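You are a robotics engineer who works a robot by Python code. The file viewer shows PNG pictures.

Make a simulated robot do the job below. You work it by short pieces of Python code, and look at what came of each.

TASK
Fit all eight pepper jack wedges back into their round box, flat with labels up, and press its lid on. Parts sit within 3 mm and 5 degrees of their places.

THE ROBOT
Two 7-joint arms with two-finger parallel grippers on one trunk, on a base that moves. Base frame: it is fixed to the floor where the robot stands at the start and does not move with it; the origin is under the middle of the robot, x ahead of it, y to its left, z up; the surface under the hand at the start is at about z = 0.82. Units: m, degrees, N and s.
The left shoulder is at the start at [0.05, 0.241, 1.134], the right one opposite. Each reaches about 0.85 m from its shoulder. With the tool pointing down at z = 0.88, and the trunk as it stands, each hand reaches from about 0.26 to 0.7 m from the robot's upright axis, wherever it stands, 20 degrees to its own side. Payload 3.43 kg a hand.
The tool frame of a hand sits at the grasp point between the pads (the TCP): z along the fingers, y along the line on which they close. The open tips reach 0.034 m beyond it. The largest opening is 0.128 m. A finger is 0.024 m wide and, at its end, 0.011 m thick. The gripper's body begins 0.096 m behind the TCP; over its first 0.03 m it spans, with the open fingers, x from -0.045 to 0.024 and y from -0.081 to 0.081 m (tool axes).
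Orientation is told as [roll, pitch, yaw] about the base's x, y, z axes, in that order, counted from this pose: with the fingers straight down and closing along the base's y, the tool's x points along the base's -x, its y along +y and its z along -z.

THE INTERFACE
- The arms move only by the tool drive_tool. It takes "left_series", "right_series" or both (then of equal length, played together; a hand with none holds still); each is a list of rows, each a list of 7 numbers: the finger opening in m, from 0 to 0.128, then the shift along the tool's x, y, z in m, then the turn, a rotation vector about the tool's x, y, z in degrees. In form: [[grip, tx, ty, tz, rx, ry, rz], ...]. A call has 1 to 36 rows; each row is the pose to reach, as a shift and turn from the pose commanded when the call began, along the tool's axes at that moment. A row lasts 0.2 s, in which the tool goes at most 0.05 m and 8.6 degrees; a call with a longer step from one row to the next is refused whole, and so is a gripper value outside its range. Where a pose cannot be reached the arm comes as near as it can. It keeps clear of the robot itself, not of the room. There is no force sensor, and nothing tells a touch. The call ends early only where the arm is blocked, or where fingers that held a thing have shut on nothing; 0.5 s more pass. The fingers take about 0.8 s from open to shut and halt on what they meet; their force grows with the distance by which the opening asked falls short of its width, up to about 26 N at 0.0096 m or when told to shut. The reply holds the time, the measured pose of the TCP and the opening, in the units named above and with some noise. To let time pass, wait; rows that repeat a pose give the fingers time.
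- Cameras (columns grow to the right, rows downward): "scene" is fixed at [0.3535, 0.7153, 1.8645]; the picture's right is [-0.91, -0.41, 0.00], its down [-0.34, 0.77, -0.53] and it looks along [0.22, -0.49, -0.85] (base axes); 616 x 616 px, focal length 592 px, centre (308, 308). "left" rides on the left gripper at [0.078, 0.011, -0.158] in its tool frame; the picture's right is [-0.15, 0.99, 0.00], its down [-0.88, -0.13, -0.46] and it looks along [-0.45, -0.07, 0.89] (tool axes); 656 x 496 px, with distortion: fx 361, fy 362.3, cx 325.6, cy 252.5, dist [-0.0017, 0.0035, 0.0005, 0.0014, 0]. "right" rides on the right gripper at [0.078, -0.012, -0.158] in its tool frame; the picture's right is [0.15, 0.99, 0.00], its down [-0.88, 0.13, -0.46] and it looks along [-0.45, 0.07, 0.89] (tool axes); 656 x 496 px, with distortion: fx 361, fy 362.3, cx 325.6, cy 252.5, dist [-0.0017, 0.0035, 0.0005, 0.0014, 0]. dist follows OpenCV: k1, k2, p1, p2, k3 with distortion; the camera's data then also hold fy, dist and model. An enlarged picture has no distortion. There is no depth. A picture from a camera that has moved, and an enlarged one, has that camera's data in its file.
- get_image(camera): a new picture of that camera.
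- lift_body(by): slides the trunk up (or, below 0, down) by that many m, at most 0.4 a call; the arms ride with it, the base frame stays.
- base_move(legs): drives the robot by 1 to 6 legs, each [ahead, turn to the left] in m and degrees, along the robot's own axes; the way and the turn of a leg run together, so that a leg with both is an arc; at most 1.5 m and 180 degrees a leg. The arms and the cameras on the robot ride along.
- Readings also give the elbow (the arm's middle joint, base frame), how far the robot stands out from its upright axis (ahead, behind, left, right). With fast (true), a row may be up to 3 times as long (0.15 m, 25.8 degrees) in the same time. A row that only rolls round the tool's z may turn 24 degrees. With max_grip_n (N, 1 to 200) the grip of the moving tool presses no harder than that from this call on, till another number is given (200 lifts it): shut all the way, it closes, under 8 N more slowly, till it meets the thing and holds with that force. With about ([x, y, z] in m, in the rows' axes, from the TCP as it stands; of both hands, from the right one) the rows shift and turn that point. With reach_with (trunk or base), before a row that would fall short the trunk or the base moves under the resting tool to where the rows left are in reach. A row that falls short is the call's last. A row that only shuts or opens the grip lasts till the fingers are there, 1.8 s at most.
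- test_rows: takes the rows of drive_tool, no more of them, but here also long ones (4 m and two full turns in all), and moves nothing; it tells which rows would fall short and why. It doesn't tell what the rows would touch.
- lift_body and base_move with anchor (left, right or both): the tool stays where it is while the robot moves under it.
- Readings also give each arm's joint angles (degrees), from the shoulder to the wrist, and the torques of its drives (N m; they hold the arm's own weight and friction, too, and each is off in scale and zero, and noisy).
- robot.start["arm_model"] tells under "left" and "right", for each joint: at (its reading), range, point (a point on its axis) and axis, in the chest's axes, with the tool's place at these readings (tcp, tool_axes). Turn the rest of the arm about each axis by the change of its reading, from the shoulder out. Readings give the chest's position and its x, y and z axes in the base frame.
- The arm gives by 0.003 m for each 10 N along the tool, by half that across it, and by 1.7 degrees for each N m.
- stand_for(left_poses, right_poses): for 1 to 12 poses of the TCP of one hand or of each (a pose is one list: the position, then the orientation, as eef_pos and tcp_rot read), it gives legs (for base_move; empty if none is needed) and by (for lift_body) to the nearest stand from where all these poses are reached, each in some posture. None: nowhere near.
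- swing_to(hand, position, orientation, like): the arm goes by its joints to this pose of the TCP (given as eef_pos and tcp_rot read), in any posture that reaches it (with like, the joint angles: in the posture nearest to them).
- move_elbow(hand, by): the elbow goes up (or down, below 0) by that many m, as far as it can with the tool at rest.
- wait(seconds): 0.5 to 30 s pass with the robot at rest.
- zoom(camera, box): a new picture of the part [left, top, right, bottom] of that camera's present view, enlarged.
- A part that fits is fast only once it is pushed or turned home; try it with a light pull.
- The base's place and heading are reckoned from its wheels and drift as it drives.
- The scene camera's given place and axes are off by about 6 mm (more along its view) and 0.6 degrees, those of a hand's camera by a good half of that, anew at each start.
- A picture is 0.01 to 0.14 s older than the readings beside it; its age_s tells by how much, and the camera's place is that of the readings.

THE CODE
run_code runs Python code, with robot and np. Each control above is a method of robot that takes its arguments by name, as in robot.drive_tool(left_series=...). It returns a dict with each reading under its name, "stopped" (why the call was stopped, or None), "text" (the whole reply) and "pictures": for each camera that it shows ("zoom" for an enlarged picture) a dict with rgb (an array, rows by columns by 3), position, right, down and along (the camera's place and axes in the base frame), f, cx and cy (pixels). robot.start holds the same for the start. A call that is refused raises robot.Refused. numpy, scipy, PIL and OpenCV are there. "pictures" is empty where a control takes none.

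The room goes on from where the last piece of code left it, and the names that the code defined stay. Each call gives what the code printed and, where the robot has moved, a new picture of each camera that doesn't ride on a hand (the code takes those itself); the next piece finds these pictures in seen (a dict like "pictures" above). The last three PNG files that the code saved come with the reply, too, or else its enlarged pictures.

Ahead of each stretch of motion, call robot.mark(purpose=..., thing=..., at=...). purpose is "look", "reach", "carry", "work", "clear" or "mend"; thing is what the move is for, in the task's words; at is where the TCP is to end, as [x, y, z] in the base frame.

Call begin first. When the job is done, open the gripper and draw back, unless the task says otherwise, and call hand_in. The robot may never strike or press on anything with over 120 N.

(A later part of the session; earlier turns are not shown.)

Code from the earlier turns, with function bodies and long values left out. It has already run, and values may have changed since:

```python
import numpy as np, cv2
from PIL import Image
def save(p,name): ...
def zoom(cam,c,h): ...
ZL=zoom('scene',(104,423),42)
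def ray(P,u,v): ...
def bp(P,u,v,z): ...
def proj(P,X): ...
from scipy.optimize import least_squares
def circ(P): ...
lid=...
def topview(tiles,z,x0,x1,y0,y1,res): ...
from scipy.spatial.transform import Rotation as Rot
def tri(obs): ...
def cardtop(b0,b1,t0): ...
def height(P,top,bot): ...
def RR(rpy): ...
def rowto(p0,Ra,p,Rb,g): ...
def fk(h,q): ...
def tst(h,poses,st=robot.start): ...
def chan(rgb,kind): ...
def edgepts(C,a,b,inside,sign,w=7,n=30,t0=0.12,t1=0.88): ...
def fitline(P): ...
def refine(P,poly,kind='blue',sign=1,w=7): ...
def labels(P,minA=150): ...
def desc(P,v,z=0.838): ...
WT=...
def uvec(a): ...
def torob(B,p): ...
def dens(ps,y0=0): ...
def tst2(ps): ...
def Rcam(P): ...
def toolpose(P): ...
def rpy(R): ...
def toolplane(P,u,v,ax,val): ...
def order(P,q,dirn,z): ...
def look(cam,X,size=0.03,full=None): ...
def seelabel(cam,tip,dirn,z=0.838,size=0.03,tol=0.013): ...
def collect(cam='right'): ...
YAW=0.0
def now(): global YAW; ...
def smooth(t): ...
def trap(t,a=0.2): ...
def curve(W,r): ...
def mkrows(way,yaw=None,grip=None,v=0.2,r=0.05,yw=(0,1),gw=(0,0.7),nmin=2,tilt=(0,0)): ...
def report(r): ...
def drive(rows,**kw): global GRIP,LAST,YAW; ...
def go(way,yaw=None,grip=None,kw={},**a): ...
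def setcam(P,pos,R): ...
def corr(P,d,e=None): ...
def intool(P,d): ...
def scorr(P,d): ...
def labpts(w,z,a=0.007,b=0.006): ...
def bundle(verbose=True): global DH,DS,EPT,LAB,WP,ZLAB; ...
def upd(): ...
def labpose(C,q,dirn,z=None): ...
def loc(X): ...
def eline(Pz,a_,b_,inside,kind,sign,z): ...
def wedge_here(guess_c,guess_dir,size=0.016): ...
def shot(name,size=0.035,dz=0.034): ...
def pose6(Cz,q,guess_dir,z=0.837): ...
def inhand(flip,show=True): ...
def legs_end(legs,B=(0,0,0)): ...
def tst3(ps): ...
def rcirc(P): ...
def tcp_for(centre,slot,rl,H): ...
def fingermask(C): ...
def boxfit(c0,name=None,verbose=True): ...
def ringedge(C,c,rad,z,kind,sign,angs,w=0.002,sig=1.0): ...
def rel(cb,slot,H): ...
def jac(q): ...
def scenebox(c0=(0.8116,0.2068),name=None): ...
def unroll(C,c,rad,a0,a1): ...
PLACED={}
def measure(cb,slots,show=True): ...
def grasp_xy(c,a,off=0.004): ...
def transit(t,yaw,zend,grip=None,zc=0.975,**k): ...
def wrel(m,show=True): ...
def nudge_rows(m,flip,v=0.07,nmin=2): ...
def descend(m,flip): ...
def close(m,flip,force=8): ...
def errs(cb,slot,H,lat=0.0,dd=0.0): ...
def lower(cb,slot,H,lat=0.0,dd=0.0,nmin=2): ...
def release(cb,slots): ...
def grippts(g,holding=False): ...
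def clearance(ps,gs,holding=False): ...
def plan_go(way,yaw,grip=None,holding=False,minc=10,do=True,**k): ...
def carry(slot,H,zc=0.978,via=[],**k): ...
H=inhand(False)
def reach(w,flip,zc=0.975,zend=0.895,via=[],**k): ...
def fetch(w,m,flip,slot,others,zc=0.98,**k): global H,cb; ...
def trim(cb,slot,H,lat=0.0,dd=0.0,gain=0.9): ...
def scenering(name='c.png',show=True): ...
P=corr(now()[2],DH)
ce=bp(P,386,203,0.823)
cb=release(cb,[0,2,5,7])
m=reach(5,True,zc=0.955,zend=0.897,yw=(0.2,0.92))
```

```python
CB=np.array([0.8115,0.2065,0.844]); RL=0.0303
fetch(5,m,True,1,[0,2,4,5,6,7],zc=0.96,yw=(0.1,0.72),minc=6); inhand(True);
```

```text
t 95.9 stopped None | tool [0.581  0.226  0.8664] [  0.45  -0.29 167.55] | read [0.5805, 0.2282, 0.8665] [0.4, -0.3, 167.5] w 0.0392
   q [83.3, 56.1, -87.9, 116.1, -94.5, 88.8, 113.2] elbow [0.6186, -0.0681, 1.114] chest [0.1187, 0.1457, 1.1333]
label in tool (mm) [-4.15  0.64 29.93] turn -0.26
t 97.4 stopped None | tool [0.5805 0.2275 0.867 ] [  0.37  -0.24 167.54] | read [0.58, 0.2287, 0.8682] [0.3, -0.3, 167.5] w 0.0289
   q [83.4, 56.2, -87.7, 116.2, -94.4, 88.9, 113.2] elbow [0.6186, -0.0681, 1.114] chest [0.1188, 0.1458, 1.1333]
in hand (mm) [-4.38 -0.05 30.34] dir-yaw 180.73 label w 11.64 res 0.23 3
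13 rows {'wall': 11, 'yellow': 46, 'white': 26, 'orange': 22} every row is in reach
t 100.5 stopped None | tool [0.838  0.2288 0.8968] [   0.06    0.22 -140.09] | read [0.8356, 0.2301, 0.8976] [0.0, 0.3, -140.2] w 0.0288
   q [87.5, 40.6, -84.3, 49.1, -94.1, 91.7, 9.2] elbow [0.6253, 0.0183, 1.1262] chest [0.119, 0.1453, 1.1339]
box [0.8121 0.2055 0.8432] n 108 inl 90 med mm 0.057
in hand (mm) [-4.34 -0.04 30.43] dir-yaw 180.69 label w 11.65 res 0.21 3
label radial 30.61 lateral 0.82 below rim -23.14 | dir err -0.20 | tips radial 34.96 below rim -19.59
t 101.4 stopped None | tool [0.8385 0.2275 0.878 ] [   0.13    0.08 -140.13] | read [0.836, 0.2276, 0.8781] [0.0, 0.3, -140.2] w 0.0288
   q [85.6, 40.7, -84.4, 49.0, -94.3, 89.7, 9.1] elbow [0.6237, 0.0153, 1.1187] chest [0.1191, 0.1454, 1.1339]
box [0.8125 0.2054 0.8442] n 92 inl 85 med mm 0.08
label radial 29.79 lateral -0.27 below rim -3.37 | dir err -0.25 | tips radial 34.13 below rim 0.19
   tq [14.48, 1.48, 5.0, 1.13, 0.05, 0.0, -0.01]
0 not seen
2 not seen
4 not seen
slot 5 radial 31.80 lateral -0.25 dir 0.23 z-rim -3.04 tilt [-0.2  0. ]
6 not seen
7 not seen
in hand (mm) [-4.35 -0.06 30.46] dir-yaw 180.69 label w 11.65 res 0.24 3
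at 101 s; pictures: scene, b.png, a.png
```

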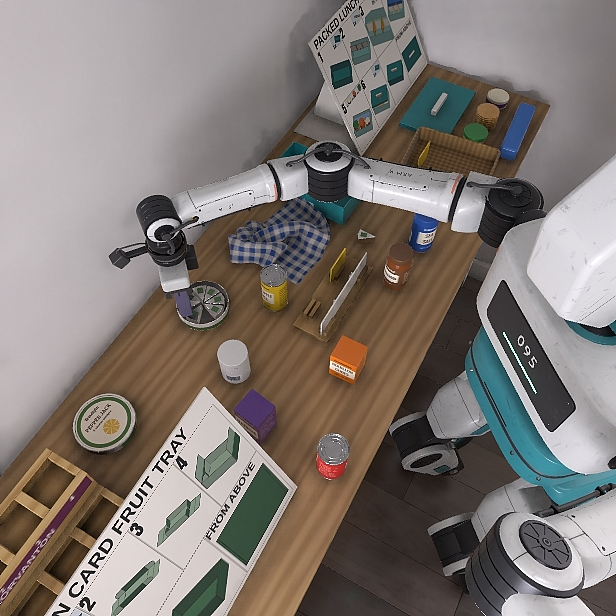

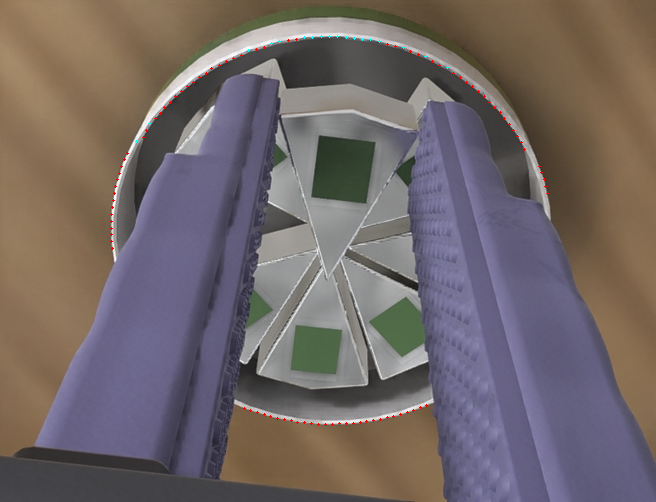

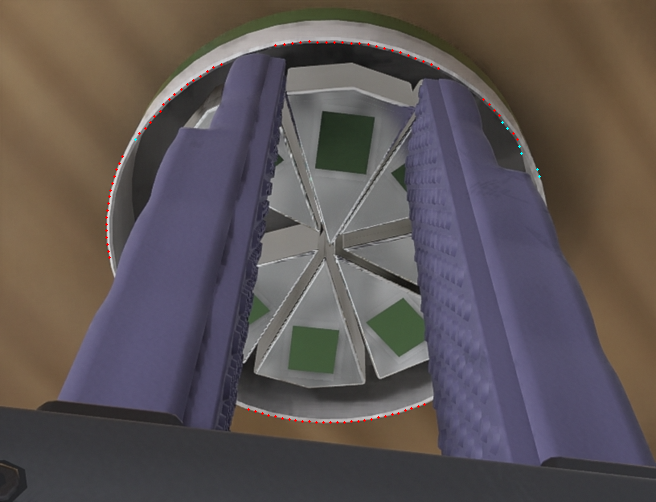

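```python
cb=release(cb,[1,5]); assert abs(PLACED[1][1])<0.0015 and abs(PLACED[1][2])<2.5 and PLACED[1][3]<-0.0015
m=reach(2,True,zc=0.97,zend=0.905,yw=(0.35,0.92),minc=6)
scenering();
```

```text
t 102.0 stopped None | tool [0.8378 0.2283 0.8777] [   0.02    0.06 -139.65] | read [0.836, 0.2274, 0.8781] [0.0, 0.2, -139.7] w 0.0337
   q [85.6, 40.7, -84.4, 49.0, -94.3, 89.6, 8.5] elbow [0.6237, 0.0153, 1.1187] chest [0.119, 0.1453, 1.1339]
box [0.8116 0.2067 0.844 ] n 86 inl 81 med mm 0.095
slot 1 radial 29.34 lateral -0.60 dir 0.22 z-rim -4.46 tilt [-1.1  1.8]
slot 5 radial 31.80 lateral -0.19 dir 0.21 z-rim -3.04 tilt [-0.1  0.1]
scene box [811.71 207.75] inl 124
17 rows {'wall': 11, 'yellow': 21} every row is in reach
t 105.7 stopped None | tool [ 0.5811 -0.099   0.9043] [  -0.24    0.22 -167.99] | read [0.5789, -0.0974, 0.9042] [-0.2, 0.2, -168.2] w 0.0405
   q [87.2, 124.9, -87.6, 132.9, -88.7, 88.7, 36.8] elbow [0.3629, -0.3083, 1.1457] chest [0.1195, 0.1459, 1.1366]
(array([ 0.5777, -0.102 ,  0.8373]), np.float64(11.943557595507002), array([0.0336, 0.303 ]))
label in tool (mm) [-4.16  2.51 66.94] turn -0.07
scene box [811.66 207.73] inl 168
scene slot 0 radial 30.71 lateral 0.25 dir -0.03 tilt [0.  0.1]
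scene slot 1 radial 30.24 lateral -0.51 dir 0.40 tilt [-0.1  0.3]
scene slot 2 radial 30.99 lateral -0.01 dir 0.69 tilt [-0.   0.1]
scene slot 4 radial 30.35 lateral 0.04 dir 0.09 tilt [-0.1 -0.1]
scene slot 5 radial 31.49 lateral -0.07 dir 0.34 tilt [ 0.  -0.1]
scene slot 6 radial 30.57 lateral -0.21 dir 1.07 tilt [-0.1  0. ]
scene slot 7 radial 31.28 lateral -1.04 dir 0.25 tilt [ 0.1 -0.1]
at 106 s; pictures: scene, a.png, b.png, c.png
```

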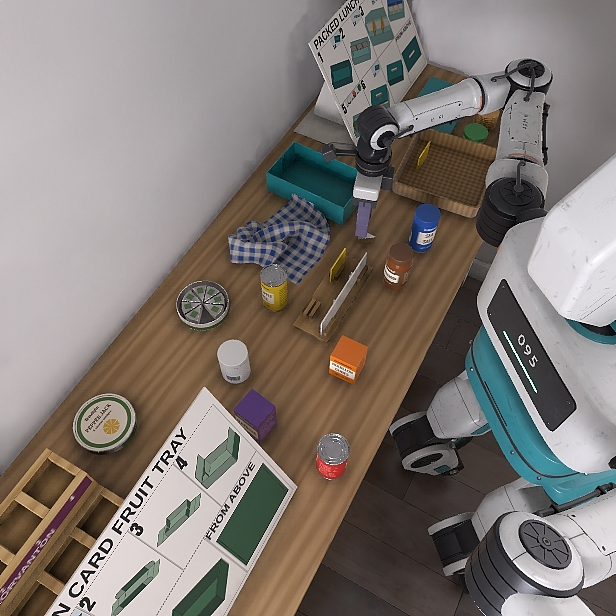

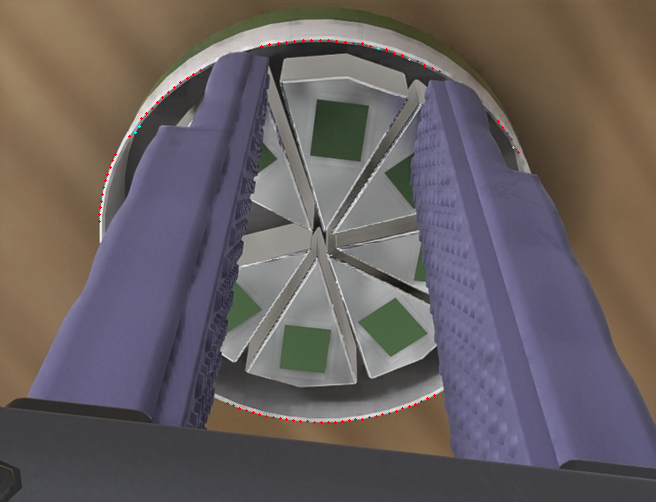

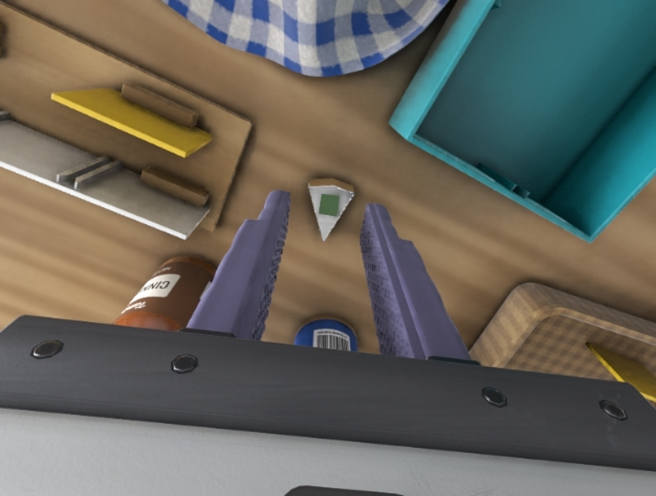

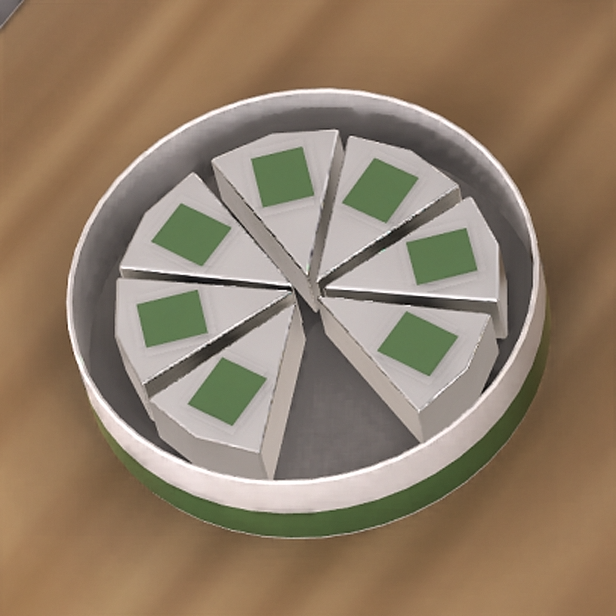

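```python
CB=np.array([0.8105,0.2070,0.844]); RL=0.0303
fetch(2,m,True,3,[0,6,7],zc=0.982,yw=(0.08,0.9)); inhand(True);
```

```text
t 106.9 stopped None | tool [ 0.5817 -0.0999  0.8669] [  -0.3     0.3  -168.09] | read [0.5797, -0.1007, 0.8673] [-0.2, 0.3, -168.2] w 0.0405
   q [84.9, 124.4, -94.7, 132.1, -93.9, 81.1, 36.7] elbow [0.3684, -0.3108, 1.1508] chest [0.1194, 0.1459, 1.1366]
label in tool (mm) [-4.7  -0.3  29.97] turn -0.06
t 108.3 stopped None | tool [ 0.5821 -0.1013  0.8662] [  -0.24    0.33 -168.43] | read [0.5798, -0.1007, 0.8671] [-0.2, 0.3, -168.6] w 0.0288
   q [84.9, 124.5, -94.7, 132.1, -93.9, 81.0, 37.1] elbow [0.3684, -0.3108, 1.1508] chest [0.1194, 0.1459, 1.1366]
in hand (mm) [-4.84 -0.08 29.34] dir-yaw 180.29 label w 11.63 res 0.28 2
21 rows {'cinn': 49, 'yellow': 21} every row is in reach
t 112.9 stopped None | tool [0.7859 0.2366 0.896 ] [ -0.14  -0.11 -49.41] | read [0.7862, 0.2356, 0.8971] [-0.3, 0.0, -49.4] w 0.0288
   q [80.7, 45.9, -73.7, 67.4, -99.6, 96.6, -69.8] elbow [0.6243, -0.0165, 1.1031] chest [0.1189, 0.1464, 1.1346]
box [0.8104 0.2075 0.8441] n 95 inl 89 med mm 0.068
in hand (mm) [-4.8  -0.09 29.38] dir-yaw 180.3 label w 11.63 res 0.23 3
label radial 33.17 lateral -0.29 below rim -22.56 | dir err 0.09 | tips radial 37.95 below rim -17.93
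t 113.8 stopped None | tool [0.7883 0.2335 0.8797] [ -0.16  -0.03 -49.37] | read [0.787, 0.231, 0.8807] [-0.2, 0.0, -49.5] w 0.0288
   q [79.0, 46.1, -74.0, 67.0, -100.1, 94.6, -70.4] elbow [0.6237, -0.0186, 1.0958] chest [0.119, 0.1463, 1.1346]
box [0.8103 0.2076 0.8448] n 92 inl 90 med mm 0.052
label radial 29.18 lateral -0.08 below rim -5.52 | dir err 0.13 | tips radial 33.97 below rim -0.90
   tq [13.52, 2.03, 5.7, 1.45, 0.02, -0.03, -0.03]
0 not seen
6 not seen
slot 7 radial 31.68 lateral -1.02 dir 0.15 z-rim -3.18 tilt [ 0.  -0.1]
in hand (mm) [-4.8  -0.09 29.39] dir-yaw 180.29 label w 11.63 res 0.23 3
at 114 s; pictures: scene, b.png, a.png
```

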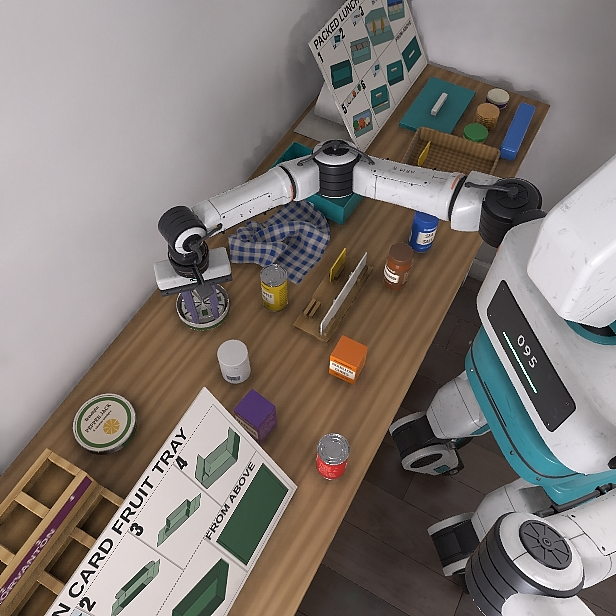

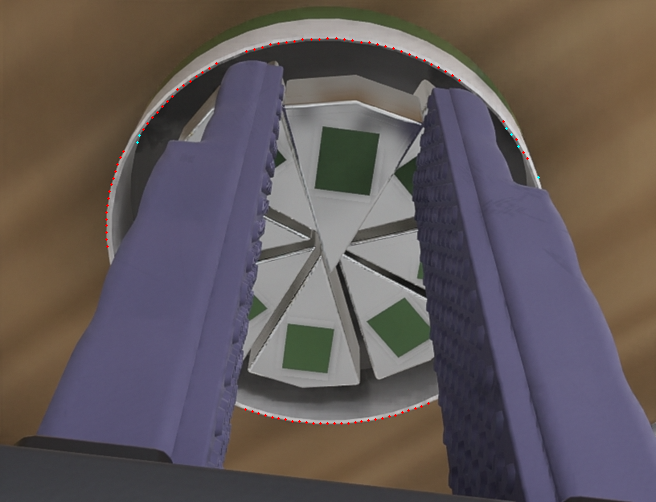

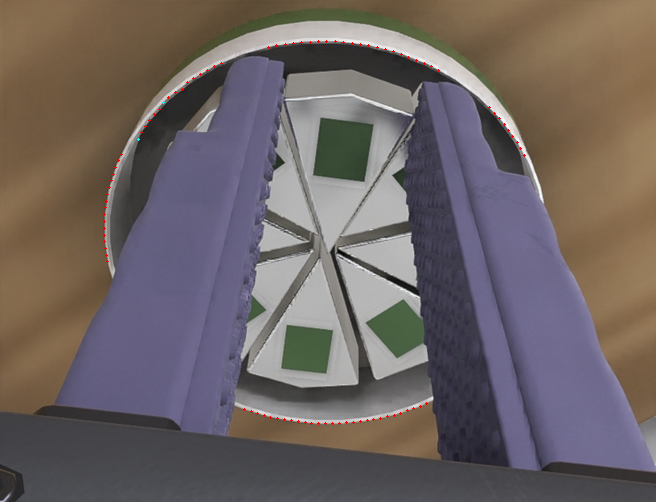

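```python
cb=trim(cb,3,H,gain=0.8)
e,d=errs(cb,3,H); assert abs(e[1])<0.001 and abs(e[0])<0.0013
cb=release(cb,[3,7])
ZL2=scorr(zoom('scene',(104,423),38),DS); save(ZL2,'b.png')
lidc,_=rcirc([bp(scorr(ZL,DS),*q,0.84) for q in lid]); print(lidc)
```

```text
t 114.2 stopped None | tool [0.7886 0.2353 0.8781] [ -0.21  -0.04 -49.5 ] | read [0.7881, 0.2335, 0.879] [-0.1, 0.0, -49.5] w 0.0288
   q [79.0, 46.0, -74.0, 67.0, -100.1, 94.6, -70.3] elbow [0.6207, -0.0154, 1.0939] chest [0.119, 0.1463, 1.1346]
box [0.8108 0.2086 0.8433] n 91 inl 90 med mm 0.06
label radial 29.94 lateral -0.38 below rim -5.40 | dir err 0.00 | tips radial 34.74 below rim -0.78
t 114.8 stopped None | tool [0.7866 0.2346 0.8795] [ -0.18   0.   -49.4 ] | read [0.7855, 0.2346, 0.88] [-0.1, 0.0, -49.5] w 0.0337
   q [79.0, 45.9, -74.0, 66.9, -100.1, 94.6, -70.2] elbow [0.6207, -0.0154, 1.0939] chest [0.1189, 0.1463, 1.1346]
box [0.8093 0.2069 0.8445] n 77 inl 74 med mm 0.058
slot 3 radial 30.67 lateral -0.90 dir 0.18 z-rim -4.23 tilt [-1.5 -0.9]
slot 7 radial 31.61 lateral -0.98 dir 0.18 z-rim -3.03 tilt [-0.1 -0.2]
scene box [811.58 207.81] inl 99
[0.847  0.5051 0.0558]
at 115 s; pictures: scene, a.png, b.png
```

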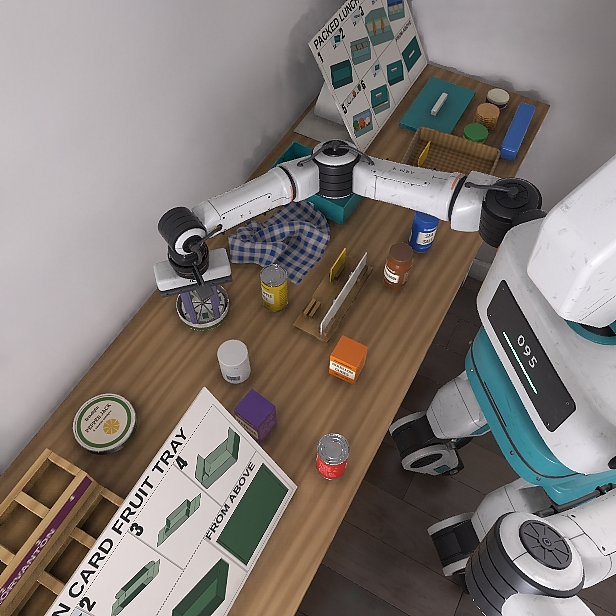

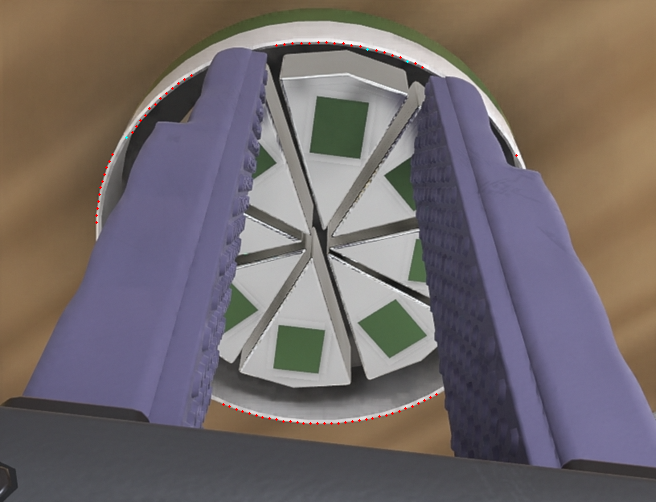

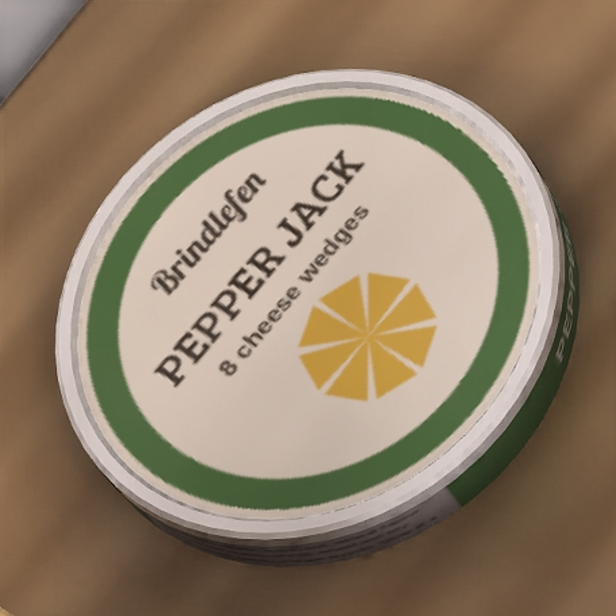

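```python
angs=np.arange(0,360,3.)
for zl in (0.84,):
    c0=np.array([0.847,0.505])
    for nm,rad,kind,sg,aa in [('green in',0.042,'red',-1,angs),('green out',0.049,'red',1,angs),('green in',0.042,'red',-1,angs),('rim',0.056,'blue',-1,np.arange(-110,60,3.)),('rim near',0.055,'blue',-1,np.arange(80,230,3.))]:
        E=ringedge(ZL2,c0,rad,zl,kind,sg,aa,w=0.003); cc,md=rcirc([bp(ZL2,*e[:2],zl) for e in E]); print(nm,cc*1000,round(md*1000,3)); 
        if nm.startswith('green'): c0=cc[:2]
print('bottom',rcirc([bp(ZL2,*u,0.8205) for u in [(165,535),(220,559),(280,566),(350,558),(420,533),(480,492),(530,438),(565,370),(579,300),(574,240)]]))
E=ringedge(ZL2,c0,0.057,0.8205,'green',-1,np.arange(165,225,2.),w=0.004); print(np.round([np.linalg.norm(bp(ZL2,*e[:2],0.8205)[:2]-c0)*1000 for e in E],1))
tA=bp(ZL2,178,388,0.84); tB=bp(ZL2,364,171,0.84); print('text dir',np.degrees(np.arctan2(*(tB-tA)[1::-1])))
zc=scorr(zoom('scene',(70,470),70),DS); save(zc,'a.png')
B0=np.array(LAST['robot x, y, heading']); print(B0)
def asif(B1,p):
    q=torob(B1,p); c,s=np.cos(np.radians(B0[2])),np.sin(np.radians(B0[2])); return [B0[0]+c*q[0]-s*q[1],B0[1]+s*q[0]+c*q[1],q[2],q[3]+B0[2]]
for legs in ([[0.12,15]],[[0,15],[0.11,0]],[[0,20],[0.11,0]],[[0.10,25]],[[0.09,30]]):
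    B1=legs_end(legs,B0); S=B1[:2]+0.246*uvec(B1[2]-78.3); print(legs,B1,'S',S,'edge gap',round(0.341-B1[:2]@uvec(-5.3),3),'lid dist',np.linalg.norm(c0-S).round(3))
    for yl in (-35,-50):
        print('   ',yl,tst3([[0.79,0.26,0.93,-49],asif(B1,[0.79,0.26,0.93,-49])]+[asif(B1,p) for p in ([*c0,0.93,yl],[*c0,0.858,yl],[*c0,0.92,yl],[*CB[:2],0.92,yl],[*CB[:2],0.86,yl])]))
```

```text
green in [847.7525 505.3119  41.821 ] 0.022
green out [847.7483 505.3081  48.7269] 0.03
green in [847.7583 505.3064  41.8165] 0.026
rim [847.7185 505.3304  55.5406] 0.027
rim near [847.6884 505.2933  55.3777] 0.051
bottom (array([0.8491, 0.5048, 0.0564]), np.float64(0.00010380391555289345))
[55.  55.  55.  55.  55.1 55.  55.  55.  55.  55.  55.  55.1 55.1 55.1 55.1 55.1 55.1 55.1 55.2 55.3 55.3 55.2 55.3 55.4 55.3 55.4 55.4 55.5 55.5 53.8]
text dir -97.70306141244212
[ 0.1153  0.1484 40.6   ]
[[0.12, 15]] [ 0.1952  0.2375 55.6   ] S [0.4222 0.1425] edge gap 0.169 lid dist 0.559
    -35 7 every row is in reach
    -50 7 every row is in reach
[[0, 15], [0.11, 0]] [ 0.1774  0.2392 55.6   ] S [0.4044 0.1442] edge gap 0.186 lid dist 0.572
    -35 7 every row is in reach
    -50 7 every row is in reach
[[0, 20], [0.11, 0]] [ 0.1693  0.2442 60.6   ] S [0.4037 0.1694] edge gap 0.195 lid dist 0.557
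    -35 7 every row is in reach
    -50 7 every row is in reach
[[0.1, 25]] [ 0.1749  0.2277 65.6   ] S [0.4148 0.1737] edge gap 0.188 lid dist 0.545
    -35 7 every row is in reach
    -50 7 every row is in reach
[[0.09, 30]] [ 0.1656  0.2218 70.6   ] S [0.4094 0.1889] edge gap 0.197 lid dist 0.541
    -35 7 every row is in reach
    -50 7 every row is in reach
at 115 s; pictures: scene, a.png
```

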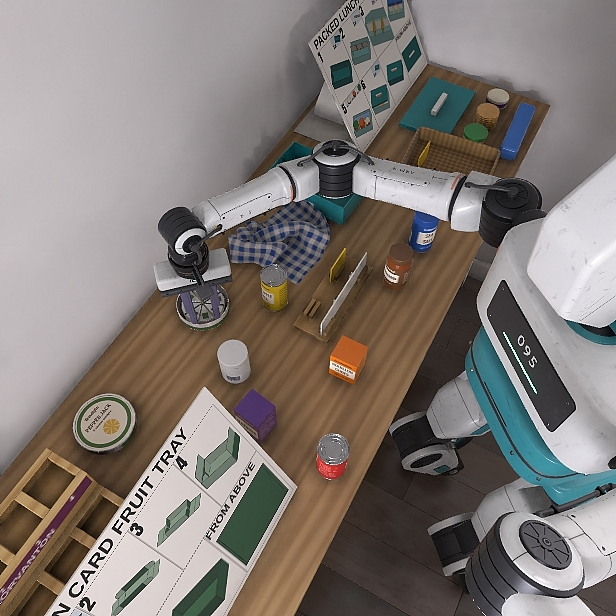

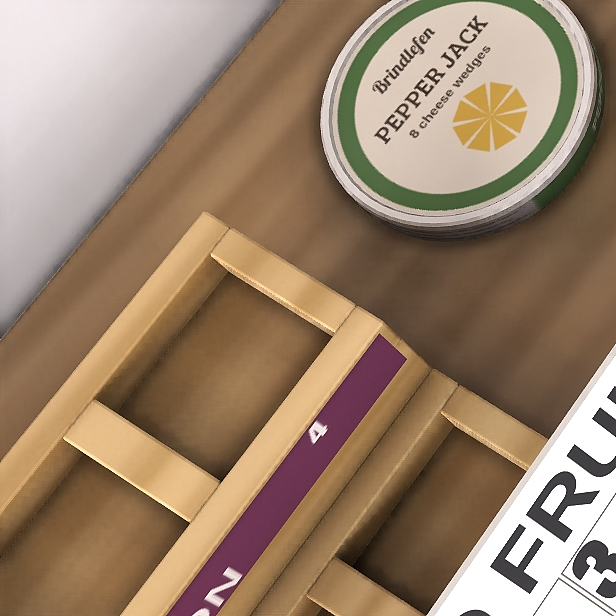

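```python
zr=scorr(robot.zoom(camera='scene',box=[380,260,616,560])['pictures']['zoom'],DS); im=zr['rgb'].copy()
for z,col in ((0.78,(0,0,255)),(0.82,(255,0,0)),(0.91,(255,255,0))):
    uv=proj(zr,[[*(np.array([0.119,0.146])+0.19*uvec(a)),z] for a in range(-120,150,5)]); cv2.polylines(im,[uv.round().astype(np.int32)],False,col,1)
Image.fromarray(im).save('a.png')
save(robot.get_image(camera='left')['pictures']['left'],'b.png')
for z in (0.85,0.88,0.91): print(z,'crate corner',bp(zc,204,211,z),'end',bp(zc,357,305,z),'handle',bp(zc,385,320,z),bp(zc,436,368,z))
for legs in ([[0.075,28]],[[0.07,30]],[[0,22],[0.085,0]],[[0,25],[0.09,0]]):
    B1=legs_end(legs,B0); S=B1[:2]+0.246*uvec(B1[2]-78.3); d=np.array([0.849,0.505])-S; n_=np.array([-d[1],d[0]])/np.linalg.norm(d)
    print(legs,B1,'S',S,'edge gap',round(0.341-B1[:2]@uvec(-5.3),3),'lid dist',np.linalg.norm(d).round(3),'card corner off the arm line',((np.array([0.627,0.453])-S)@n_).round(3))
```

```text
0.85 crate corner [0.907  0.5897 0.85  ] end [0.8292 0.5959 0.85  ] handle [0.8158 0.5963 0.85  ] [0.7869 0.6036 0.85  ]
0.88 crate corner [0.8908 0.5934 0.88  ] end [0.8153 0.5994 0.88  ] handle [0.8023 0.5998 0.88  ] [0.7742 0.6069 0.88  ]
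0.91 crate corner [0.8747 0.5971 0.91  ] end [0.8014 0.6029 0.91  ] handle [0.7888 0.6033 0.91  ] [0.7616 0.6102 0.91  ]
[[0.075, 28]] [ 0.1583  0.2089 68.6   ] S [0.4008 0.1675] edge gap 0.203 lid dist 0.561 card corner off the arm line 0.092
[[0.07, 30]] [ 0.1544  0.2055 70.6   ] S [0.3982 0.1725] edge gap 0.206 lid dist 0.56 card corner off the arm line 0.09
[[0, 22], [0.085, 0]] [ 0.1544  0.2239 62.6   ] S [0.3912 0.1573] edge gap 0.208 lid dist 0.575 card corner off the arm line 0.093
[[0, 25], [0.09, 0]] [ 0.1525  0.2304 65.6   ] S [0.3925 0.1763] edge gap 0.21 lid dist 0.563 card corner off the arm line 0.088
at 115 s; pictures: a.png, b.png
```

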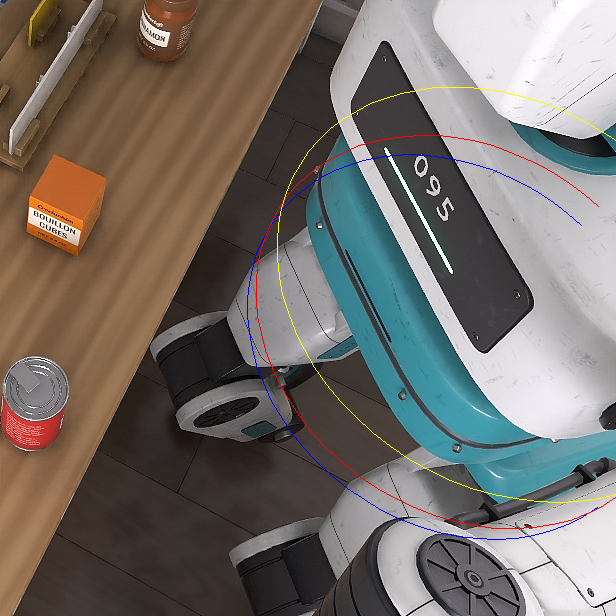

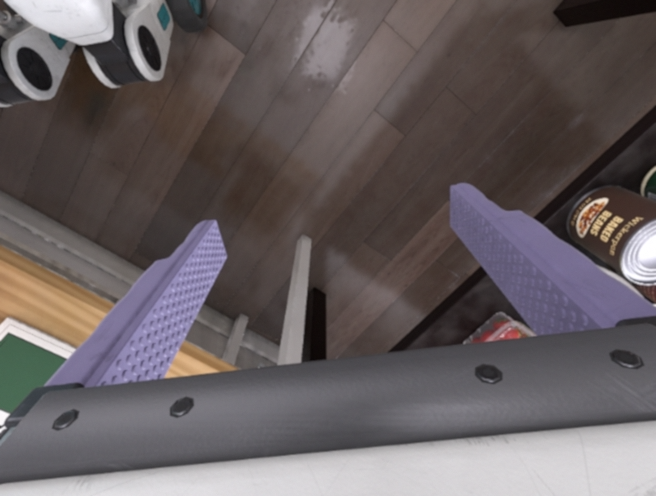

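```python
PL=robot.get_image(camera='left')['pictures']['left']
for z in (0.7,0.8,0.9): print(z,'edge',bp(PL,655,108,z),bp(PL,390,350,z))
print('leg foot',bp(PL,558,12,0.0))
im=PL['rgb'].copy()
for t in (0,0.25,0.5,0.75,1):
    B1=legs_end([[0.075*t,28*t]],B0); h=B1[:2]+0.288*uvec(B1[2])+0.539*uvec(B1[2]+90); print(t,h,proj(PL,[*h,0])[0],proj(PL,[*h,0.8])[0])
    cv2.circle(im,tuple(int(v) for v in proj(PL,[*h,0])[0]),5,(255,0,0),1)
Image.fromarray(im).save('a.png')
B1=legs_end([[0.075,28]],B0); LID=np.array([0.849,0.505])
Hh=[0.81,0.29,0.925,-49.4]
print(tst3([[0.787,0.235,0.92,-49.4],Hh]+[asif(legs_end([[0.075*t,28*t]],B0),Hh) for t in (0.5,1)]+[asif(B1,p) for p in ([*LID,0.92,-50],[*LID,0.858,-50],[*LID,0.92,-50],[*CB[:2],0.92,-50],[*CB[:2],0.86,-50])]))
```

```text
0.7 edge [-0.2937  1.1447  0.7   ] [0.2959 1.0959 0.7   ]
0.8 edge [-0.2568  1.0682  0.8   ] [0.2314 1.0278 0.8   ]
0.9 edge [-0.2199  0.9916  0.9   ] [0.1668 0.9597 0.9   ]
leg foot [-0.5647  1.204   0.    ]
0 [-0.0168  0.7451] [327.9618  92.662 ] [330.0859 133.6108]
0.25 [-0.0751  0.7376] [335.8201  74.3686] [350.8002  87.929 ]
0.5 [-0.132  0.723] [341.9008  54.3186] [368.2919  34.1749]
0.75 [-0.1867  0.7016] [346.0034  32.6414] [381.7944 -28.8672]
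1 [-0.2384  0.6737] [347.9264   9.5105] [ 390.3258 -102.7722]
9 every row is in reach
at 115 s; pictures: scene, a.png
```

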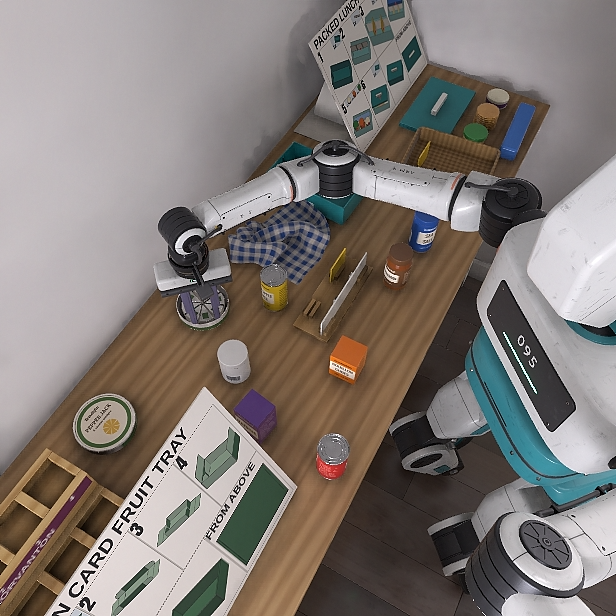

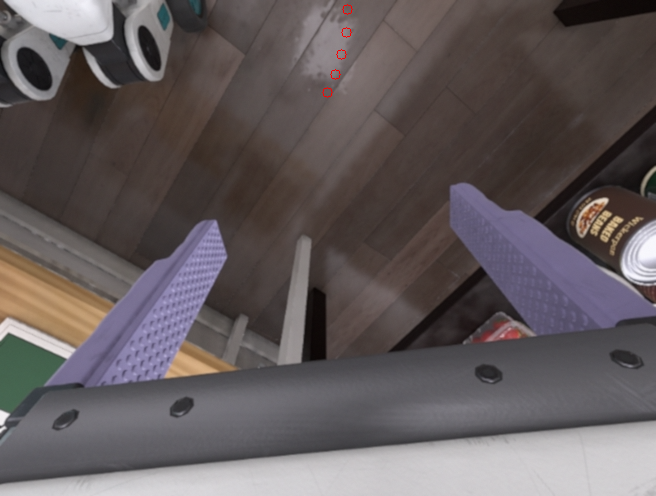

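```python
robot.mark(purpose='reach',thing='lid',at=[0.849,0.505,0.859])
p,_,_=now()
plan_go([[p[0],p[1],0.92],[0.803,0.305,0.93]],-50,0.128,gw=(0.25,1),nmin=5)
cb,C=boxfit(CB,'a.png'); measure(cb,range(8))
r=robot.base_move(legs=[[0.075,28]],anchor='right'); print(r['stopped'],r['robot x, y, heading']); report(r)
cb,C=boxfit(CB,'b.png'); scenering();
```

```text
5 rows {'white': 40} every row is in reach
t 116.3 stopped None | tool [0.8039 0.3061 0.9293] [  0.06   0.07 -49.93] | read [0.8044, 0.303, 0.9301] [-0.1, 0.2, -50.0] w 0.1273
   q [87.4, 29.7, -74.6, 44.5, -101.6, 98.2, -75.6] elbow [0.6164, 0.0717, 1.1293] chest [0.1189, 0.1462, 1.1346]
box [0.8105 0.2079 0.8435] n 140 inl 135 med mm 0.071
slot 0 radial 30.77 lateral 0.31 dir -0.13 z-rim -2.63 tilt [-0.  -0.1]
slot 1 radial 30.34 lateral -0.50 dir 0.24 z-rim -2.65 tilt [ 0.  -0.1]
slot 2 radial 31.06 lateral -0.10 dir 0.57 z-rim -2.77 tilt [-0.1 -0.2]
slot 3 radial 31.63 lateral -0.95 dir 0.16 z-rim -2.51 tilt [-0.1 -0.3]
slot 4 radial 30.29 lateral -0.02 dir -0.05 z-rim -2.93 tilt [-0.  -0.2]
slot 5 radial 31.37 lateral -0.18 dir 0.20 z-rim -2.72 tilt [-0.  -0.1]
slot 6 radial 30.47 lateral -0.20 dir 1.00 z-rim -2.72 tilt [-0.  -0.1]
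slot 7 radial 31.17 lateral -0.95 dir 0.13 z-rim -2.57 tilt [-0.  -0.1]
None [0.1651, 0.2065, 69.5]
t 121.3 stopped None | tool [0.8027 0.3102 0.9294] [  0.32  -0.02 -49.5 ] | read [0.8035, 0.3082, 0.9298] [0.3, 0.1, -49.6] w 0.1273
   q [72.9, 99.1, -69.8, 100.1, -86.8, 92.5, -59.8] elbow [0.685, 0.0333, 1.1475] chest [0.1621, 0.2067, 1.1351]
box [0.8093 0.2088 0.844 ] n 137 inl 137 med mm 0.073
scene box [811.68 207.74] inl 107
scene slot 1 radial 30.21 lateral -0.51 dir 0.36 tilt [-0.   0.1]
scene slot 2 radial 30.98 lateral 0.01 dir 0.67 tilt [0.1 0.2]
scene slot 3 radial 31.48 lateral -2.53 dir 0.23 tilt [-44.6   4.6]
scene slot 4 radial 33.11 lateral 0.06 dir 11.45 tilt [-43.1  31.5]
scene slot 5 radial 31.52 lateral -0.08 dir 0.35 tilt [ 0.1 -0.2]
at 121 s; pictures: scene, a.png, b.png, c.png
```

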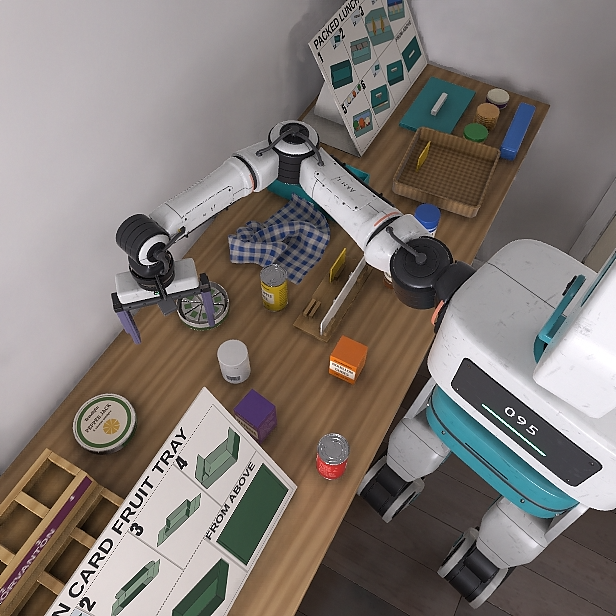

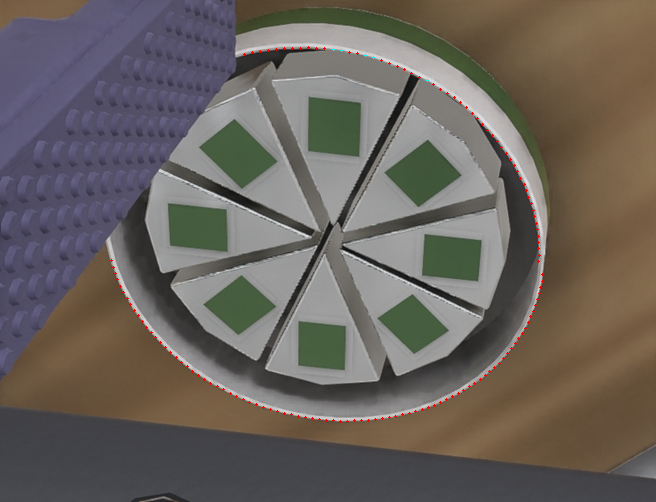

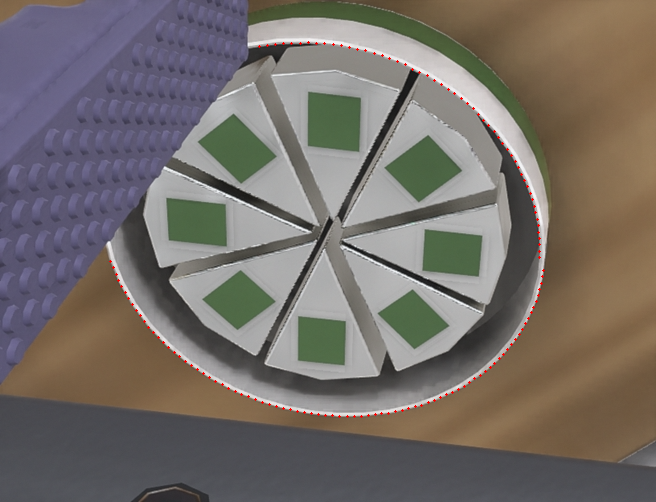

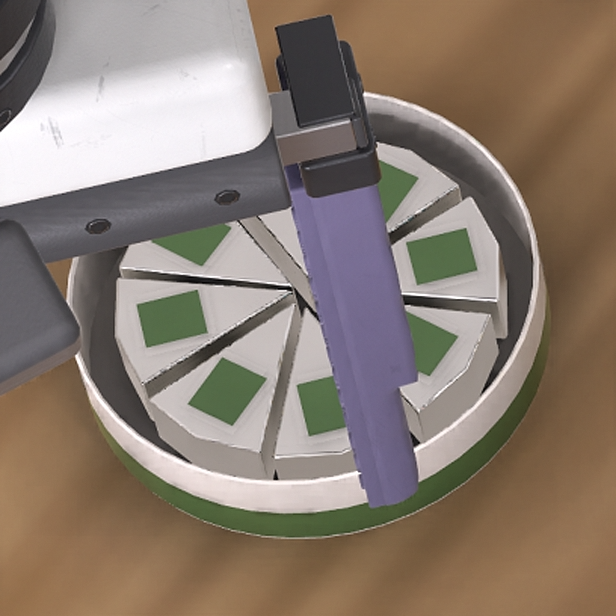

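```python
CB=cb.copy(); LID=np.array([0.849,0.505])+[-0.002,0.001]
robot.mark(purpose='reach',thing='lid',at=[*map(float,LID),0.859])
plan_go([[*LID,0.93],[*LID,0.903]],-50,0.128,r=0.03)
def lidfit(c0,name=None,verbose=True,free=False):
    C=corr(look('right',c0,0.066),DH); m=fingermask(C); c=np.array(c0,float); angs=np.arange(0,360,3.); R1,R2=0.04195,0.04888
    x=np.r_[c,0,0]
    for w in (0.0045,0.0025,0.0015):
        E=[(e,R1) for e in ringedge(C,x[:3],R1,x[2],'red',-1,angs,w=w)]+[(e,R2) for e in ringedge(C,x[:3],R2,x[2],'red',1,angs,w=w)]
        E=[(e,r_) for e,r_ in E if not m[int(e[1]),int(e[0])] and e[3]/w>500]
        D=np.array([ray(C,*e[:2]) for e,_ in E]); rr=np.array([r_ for _,r_ in E])
        def f(x):
            n=Rot.from_rotvec([x[3],x[4],0]).apply([0,0,1]); X=C['position']+D*(((x[:3]-C['position'])@n)/(D@n))[:,None]
            return np.r_[np.linalg.norm(X-x[:3],axis=1)-rr,x[3:]*(0 if free else 1)]
        s=least_squares(f,x,loss='soft_l1',f_scale=0.0002,x_scale=0.001); x=s.x
    if name:
        im=C['rgb'].copy()
        for (e,_),rs in zip(E,s.fun): cv2.circle(im,(int(round(e[0])),int(round(e[1]))),1,(255,0,0) if abs(rs)<0.0003 else (0,255,255),-1)
        Image.fromarray(im).save(name)
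    if verbose: print('lid',x[:3],'tilt',np.degrees(x[3:]).round(2),'n',len(E),'med',(np.median(np.abs(s.fun))*1000).round(3))
    return x[:3],C
cl,C=lidfit([*LID,0.837],'a.png'); lidfit(cl,free=True); p,R,P=now(); print('in tool',R.T@(cl-p)*1000); save(P,'b.png'); scenering();
```

```text
7 rows {'wall': 28, 'white': 34} every row is in reach
t 123.1 stopped None | tool [0.8485 0.5059 0.9031] [  0.15   0.18 -49.97] | read [0.8465, 0.5041, 0.9019] [0.0, 0.2, -50.1] w 0.1273
   q [77.6, 58.4, -66.0, 56.9, -102.7, 97.5, -64.5] elbow [0.7051, 0.2433, 1.1029] chest [0.1621, 0.2069, 1.1351]
lid [0.8481 0.5064 0.8378] tilt [ 0. -0.] n 240 med 0.036
lid [0.8481 0.5064 0.8377] tilt [ 0.01 -0.11] n 240 med 0.033
in tool [ 0.4703 -0.1462 65.3073]
scene box [811.63 207.75] inl 113
scene slot 0 radial 30.75 lateral 0.23 dir -0.02 tilt [0.1 0.1]
scene slot 1 radial 30.24 lateral -0.54 dir 0.39 tilt [ 0.1 -0. ]
scene slot 2 radial 30.98 lateral -0.04 dir 0.69 tilt [-0.   0.1]
scene slot 3 radial 31.44 lateral -0.76 dir 0.20 tilt [ 0.  -0.2]
scene slot 4 radial 30.32 lateral 0.05 dir 0.07 tilt [-0.1 -0.1]
scene slot 5 radial 31.49 lateral -0.05 dir 0.33 tilt [ 0.1 -0.2]
scene slot 6 radial 30.59 lateral -0.18 dir 1.05 tilt [-0.1  0.1]
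scene slot 7 radial 31.31 lateral -1.03 dir 0.20 tilt [ 0.1 -0.1]
at 123 s; pictures: scene, a.png, b.png, c.png
```

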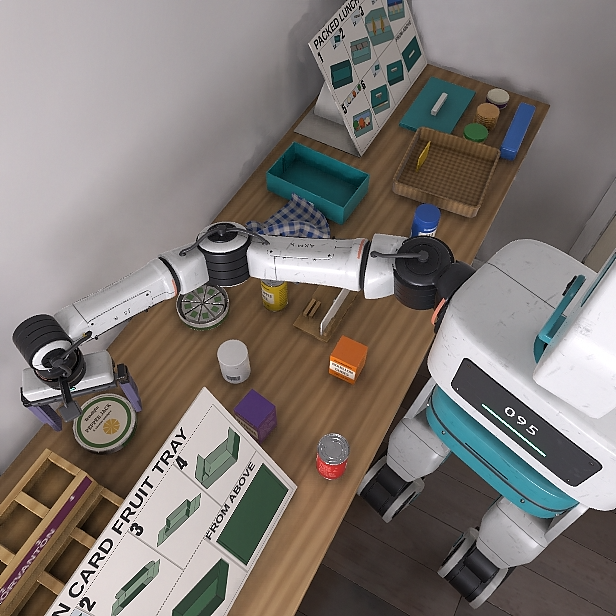

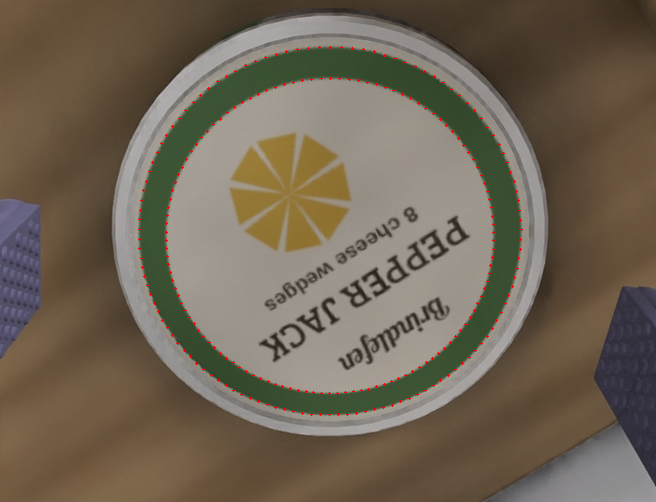

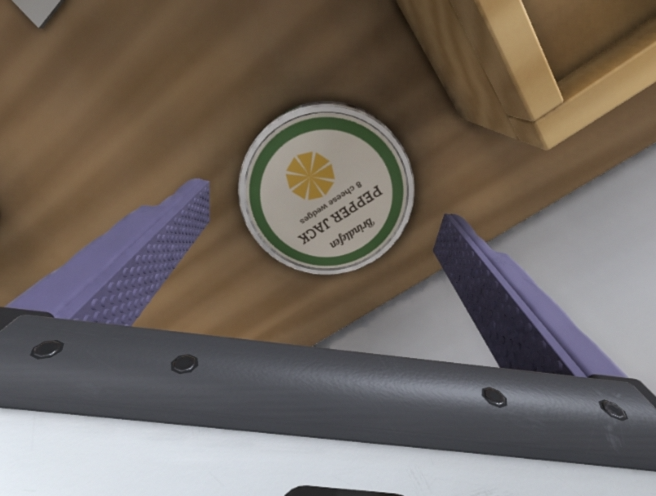

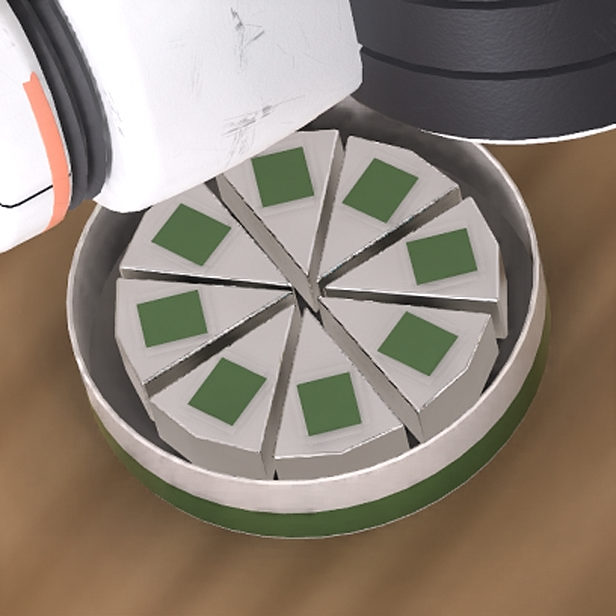

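```python
cr=tri([(corr(P,DH),546,149),(zc,204,211)]); cr2=bp(corr(P,DH),450,0,cr[2]); print('crate',cr,cr2)
X=np.array([[0.012,0.083,0],[0.015,0.103,-0.07]])@R.T+[*cl[:2],0.858]; print(X)
assert cr[2]<0.915 and cr[1]-X[0,1]>0.01
go([[*(cl[:2]-(R@[0,0,0.025])[:2]),0.8585]],None,None,v=0.07,tilt=None)
cl,C=lidfit(cl); p,R,P=now(); h=R.T@(cl-p); print('in tool',h*1000,LAST['right_joint torques'])
assert abs(h[0])<0.003 and abs(h[1])<0.003 and h[2]<0.024
drive([[0.0,0,0,0,0,0,0]],max_grip_n=18)
cl,C=lidfit(cl,'a.png'); lidfit(cl,free=True); p,R,P=now(); print('in tool',R.T@(cl-p)*1000)
```

```text
crate [0.8678 0.5986 0.9214] [0.8047 0.5971 0.9214]
[[0.904  0.569  0.8583]
 [0.9173 0.5839 0.9283]]
Traceback (most recent call last):
  File "code61", line 3, in <module>
    assert cr[2]<0.915 and cr[1]-X[0,1]>0.01
           ^^^^^^^^^^^^^^^^^^^^^^^^^^^^^^^^^
AssertionError
at 123 s; pictures: none, as the robot has not moved
```

```python
go([[*(cl[:2]-(R@[0,0,0.025])[:2]),0.8585]],None,None,v=0.07,tilt=None)
cl,C=lidfit(cl); p,R,P=now(); h=R.T@(cl-p); print('in tool',h*1000,LAST['right_joint torques'])
assert abs(h[0])<0.003 and abs(h[1])<0.003 and h[2]<0.024
H_PRE=h.copy()
drive([[0.0,0,0,0,0,0,0]],max_grip_n=18)
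cl,C=lidfit(cl,'a.png'); lidfit(cl,free=True); p,R,P=now(); print('in tool',R.T@(cl-p)*1000)
```

```text
t 124.3 stopped None | tool [0.8497 0.5064 0.8567] [  0.12   0.15 -50.07] | read [0.8483, 0.5034, 0.8572] [0.1, 0.3, -50.1] w 0.1273
   q [72.7, 57.9, -66.6, 56.0, -102.2, 91.9, -64.9] elbow [0.7048, 0.2389, 1.0893] chest [0.1621, 0.2068, 1.1351]
lid [0.8485 0.5061 0.836 ] tilt [-0. -0.] n 240 med 0.035
in tool [ 0.4808 -1.1895 20.6848] [11.36, 4.08, 5.17, 1.89, 0.1, -0.02, 0.04]
t 126.0 stopped None | tool [0.8498 0.5064 0.8566] [  0.14   0.17 -50.07] | read [0.8483, 0.5034, 0.8571] [0.1, 0.3, -50.1] w 0.1109
   q [72.7, 58.0, -66.5, 56.0, -102.2, 91.8, -64.9] elbow [0.7048, 0.2389, 1.0893] chest [0.1621, 0.2068, 1.1351]
lid [0.8493 0.5067 0.8362] tilt [-0. -0.] n 240 med 0.036
lid [0.8493 0.5067 0.8361] tilt [-0.06 -0.06] n 240 med 0.031
in tool [ 0.4578 -0.1545 20.4461]
at 126 s; pictures: scene, a.png
```

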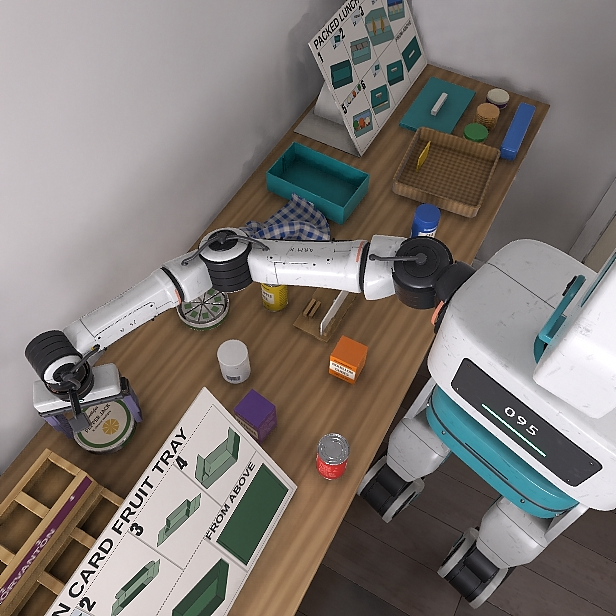

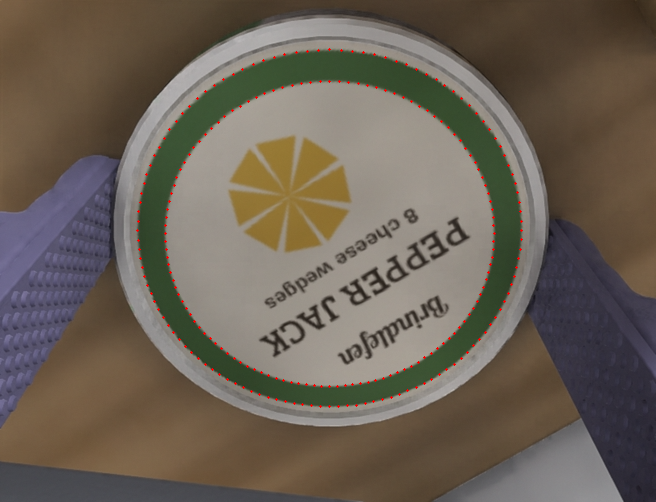

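```python
HL=R.T@(cl-p); NL=R.T@np.array([0,0,1.]); YL=YAW
t=CB[:2]-(R@HL)[:2]
robot.mark(purpose='carry',thing='lid',at=[*map(float,t),0.869])
plan_go([[p[0],p[1],0.915],[*t,0.915]],YL,None,r=0.04,tilt=None,v=0.17)
p,R,P=now(); cl,C=lidfit(p+R@HL,'a.png'); lidfit(cl,free=True); print('in tool',R.T@(cl-p)*1000,LAST['right_joint torques'])
zs=scorr(zoom('scene',(195,290),50),DS); save(zs,'b.png'); save(P,'c.png')
```

```text
13 rows {'wall': 25} every row is in reach
t 129.1 stopped None | tool [0.8072 0.2067 0.9191] [  0.08   0.23 -50.06] | read [0.807, 0.2054, 0.9205] [0.1, 0.3, -50.1] w 0.1109
   q [69.6, 116.5, -75.0, 104.9, -82.0, 84.4, -71.7] elbow [0.6366, -0.0376, 1.177] chest [0.1621, 0.2068, 1.1354]
lid [0.8068 0.207  0.8986] tilt [-0.  0.] n 240 med 0.036
lid [0.8068 0.207  0.8986] tilt [-0.04  0.03] n 240 med 0.033
in tool [ 0.4478 -0.1776 20.4779] [0.16, 5.68, 6.14, -0.57, -0.01, -0.02, -0.03]
at 129 s; pictures: scene, a.png, b.png, c.png
```

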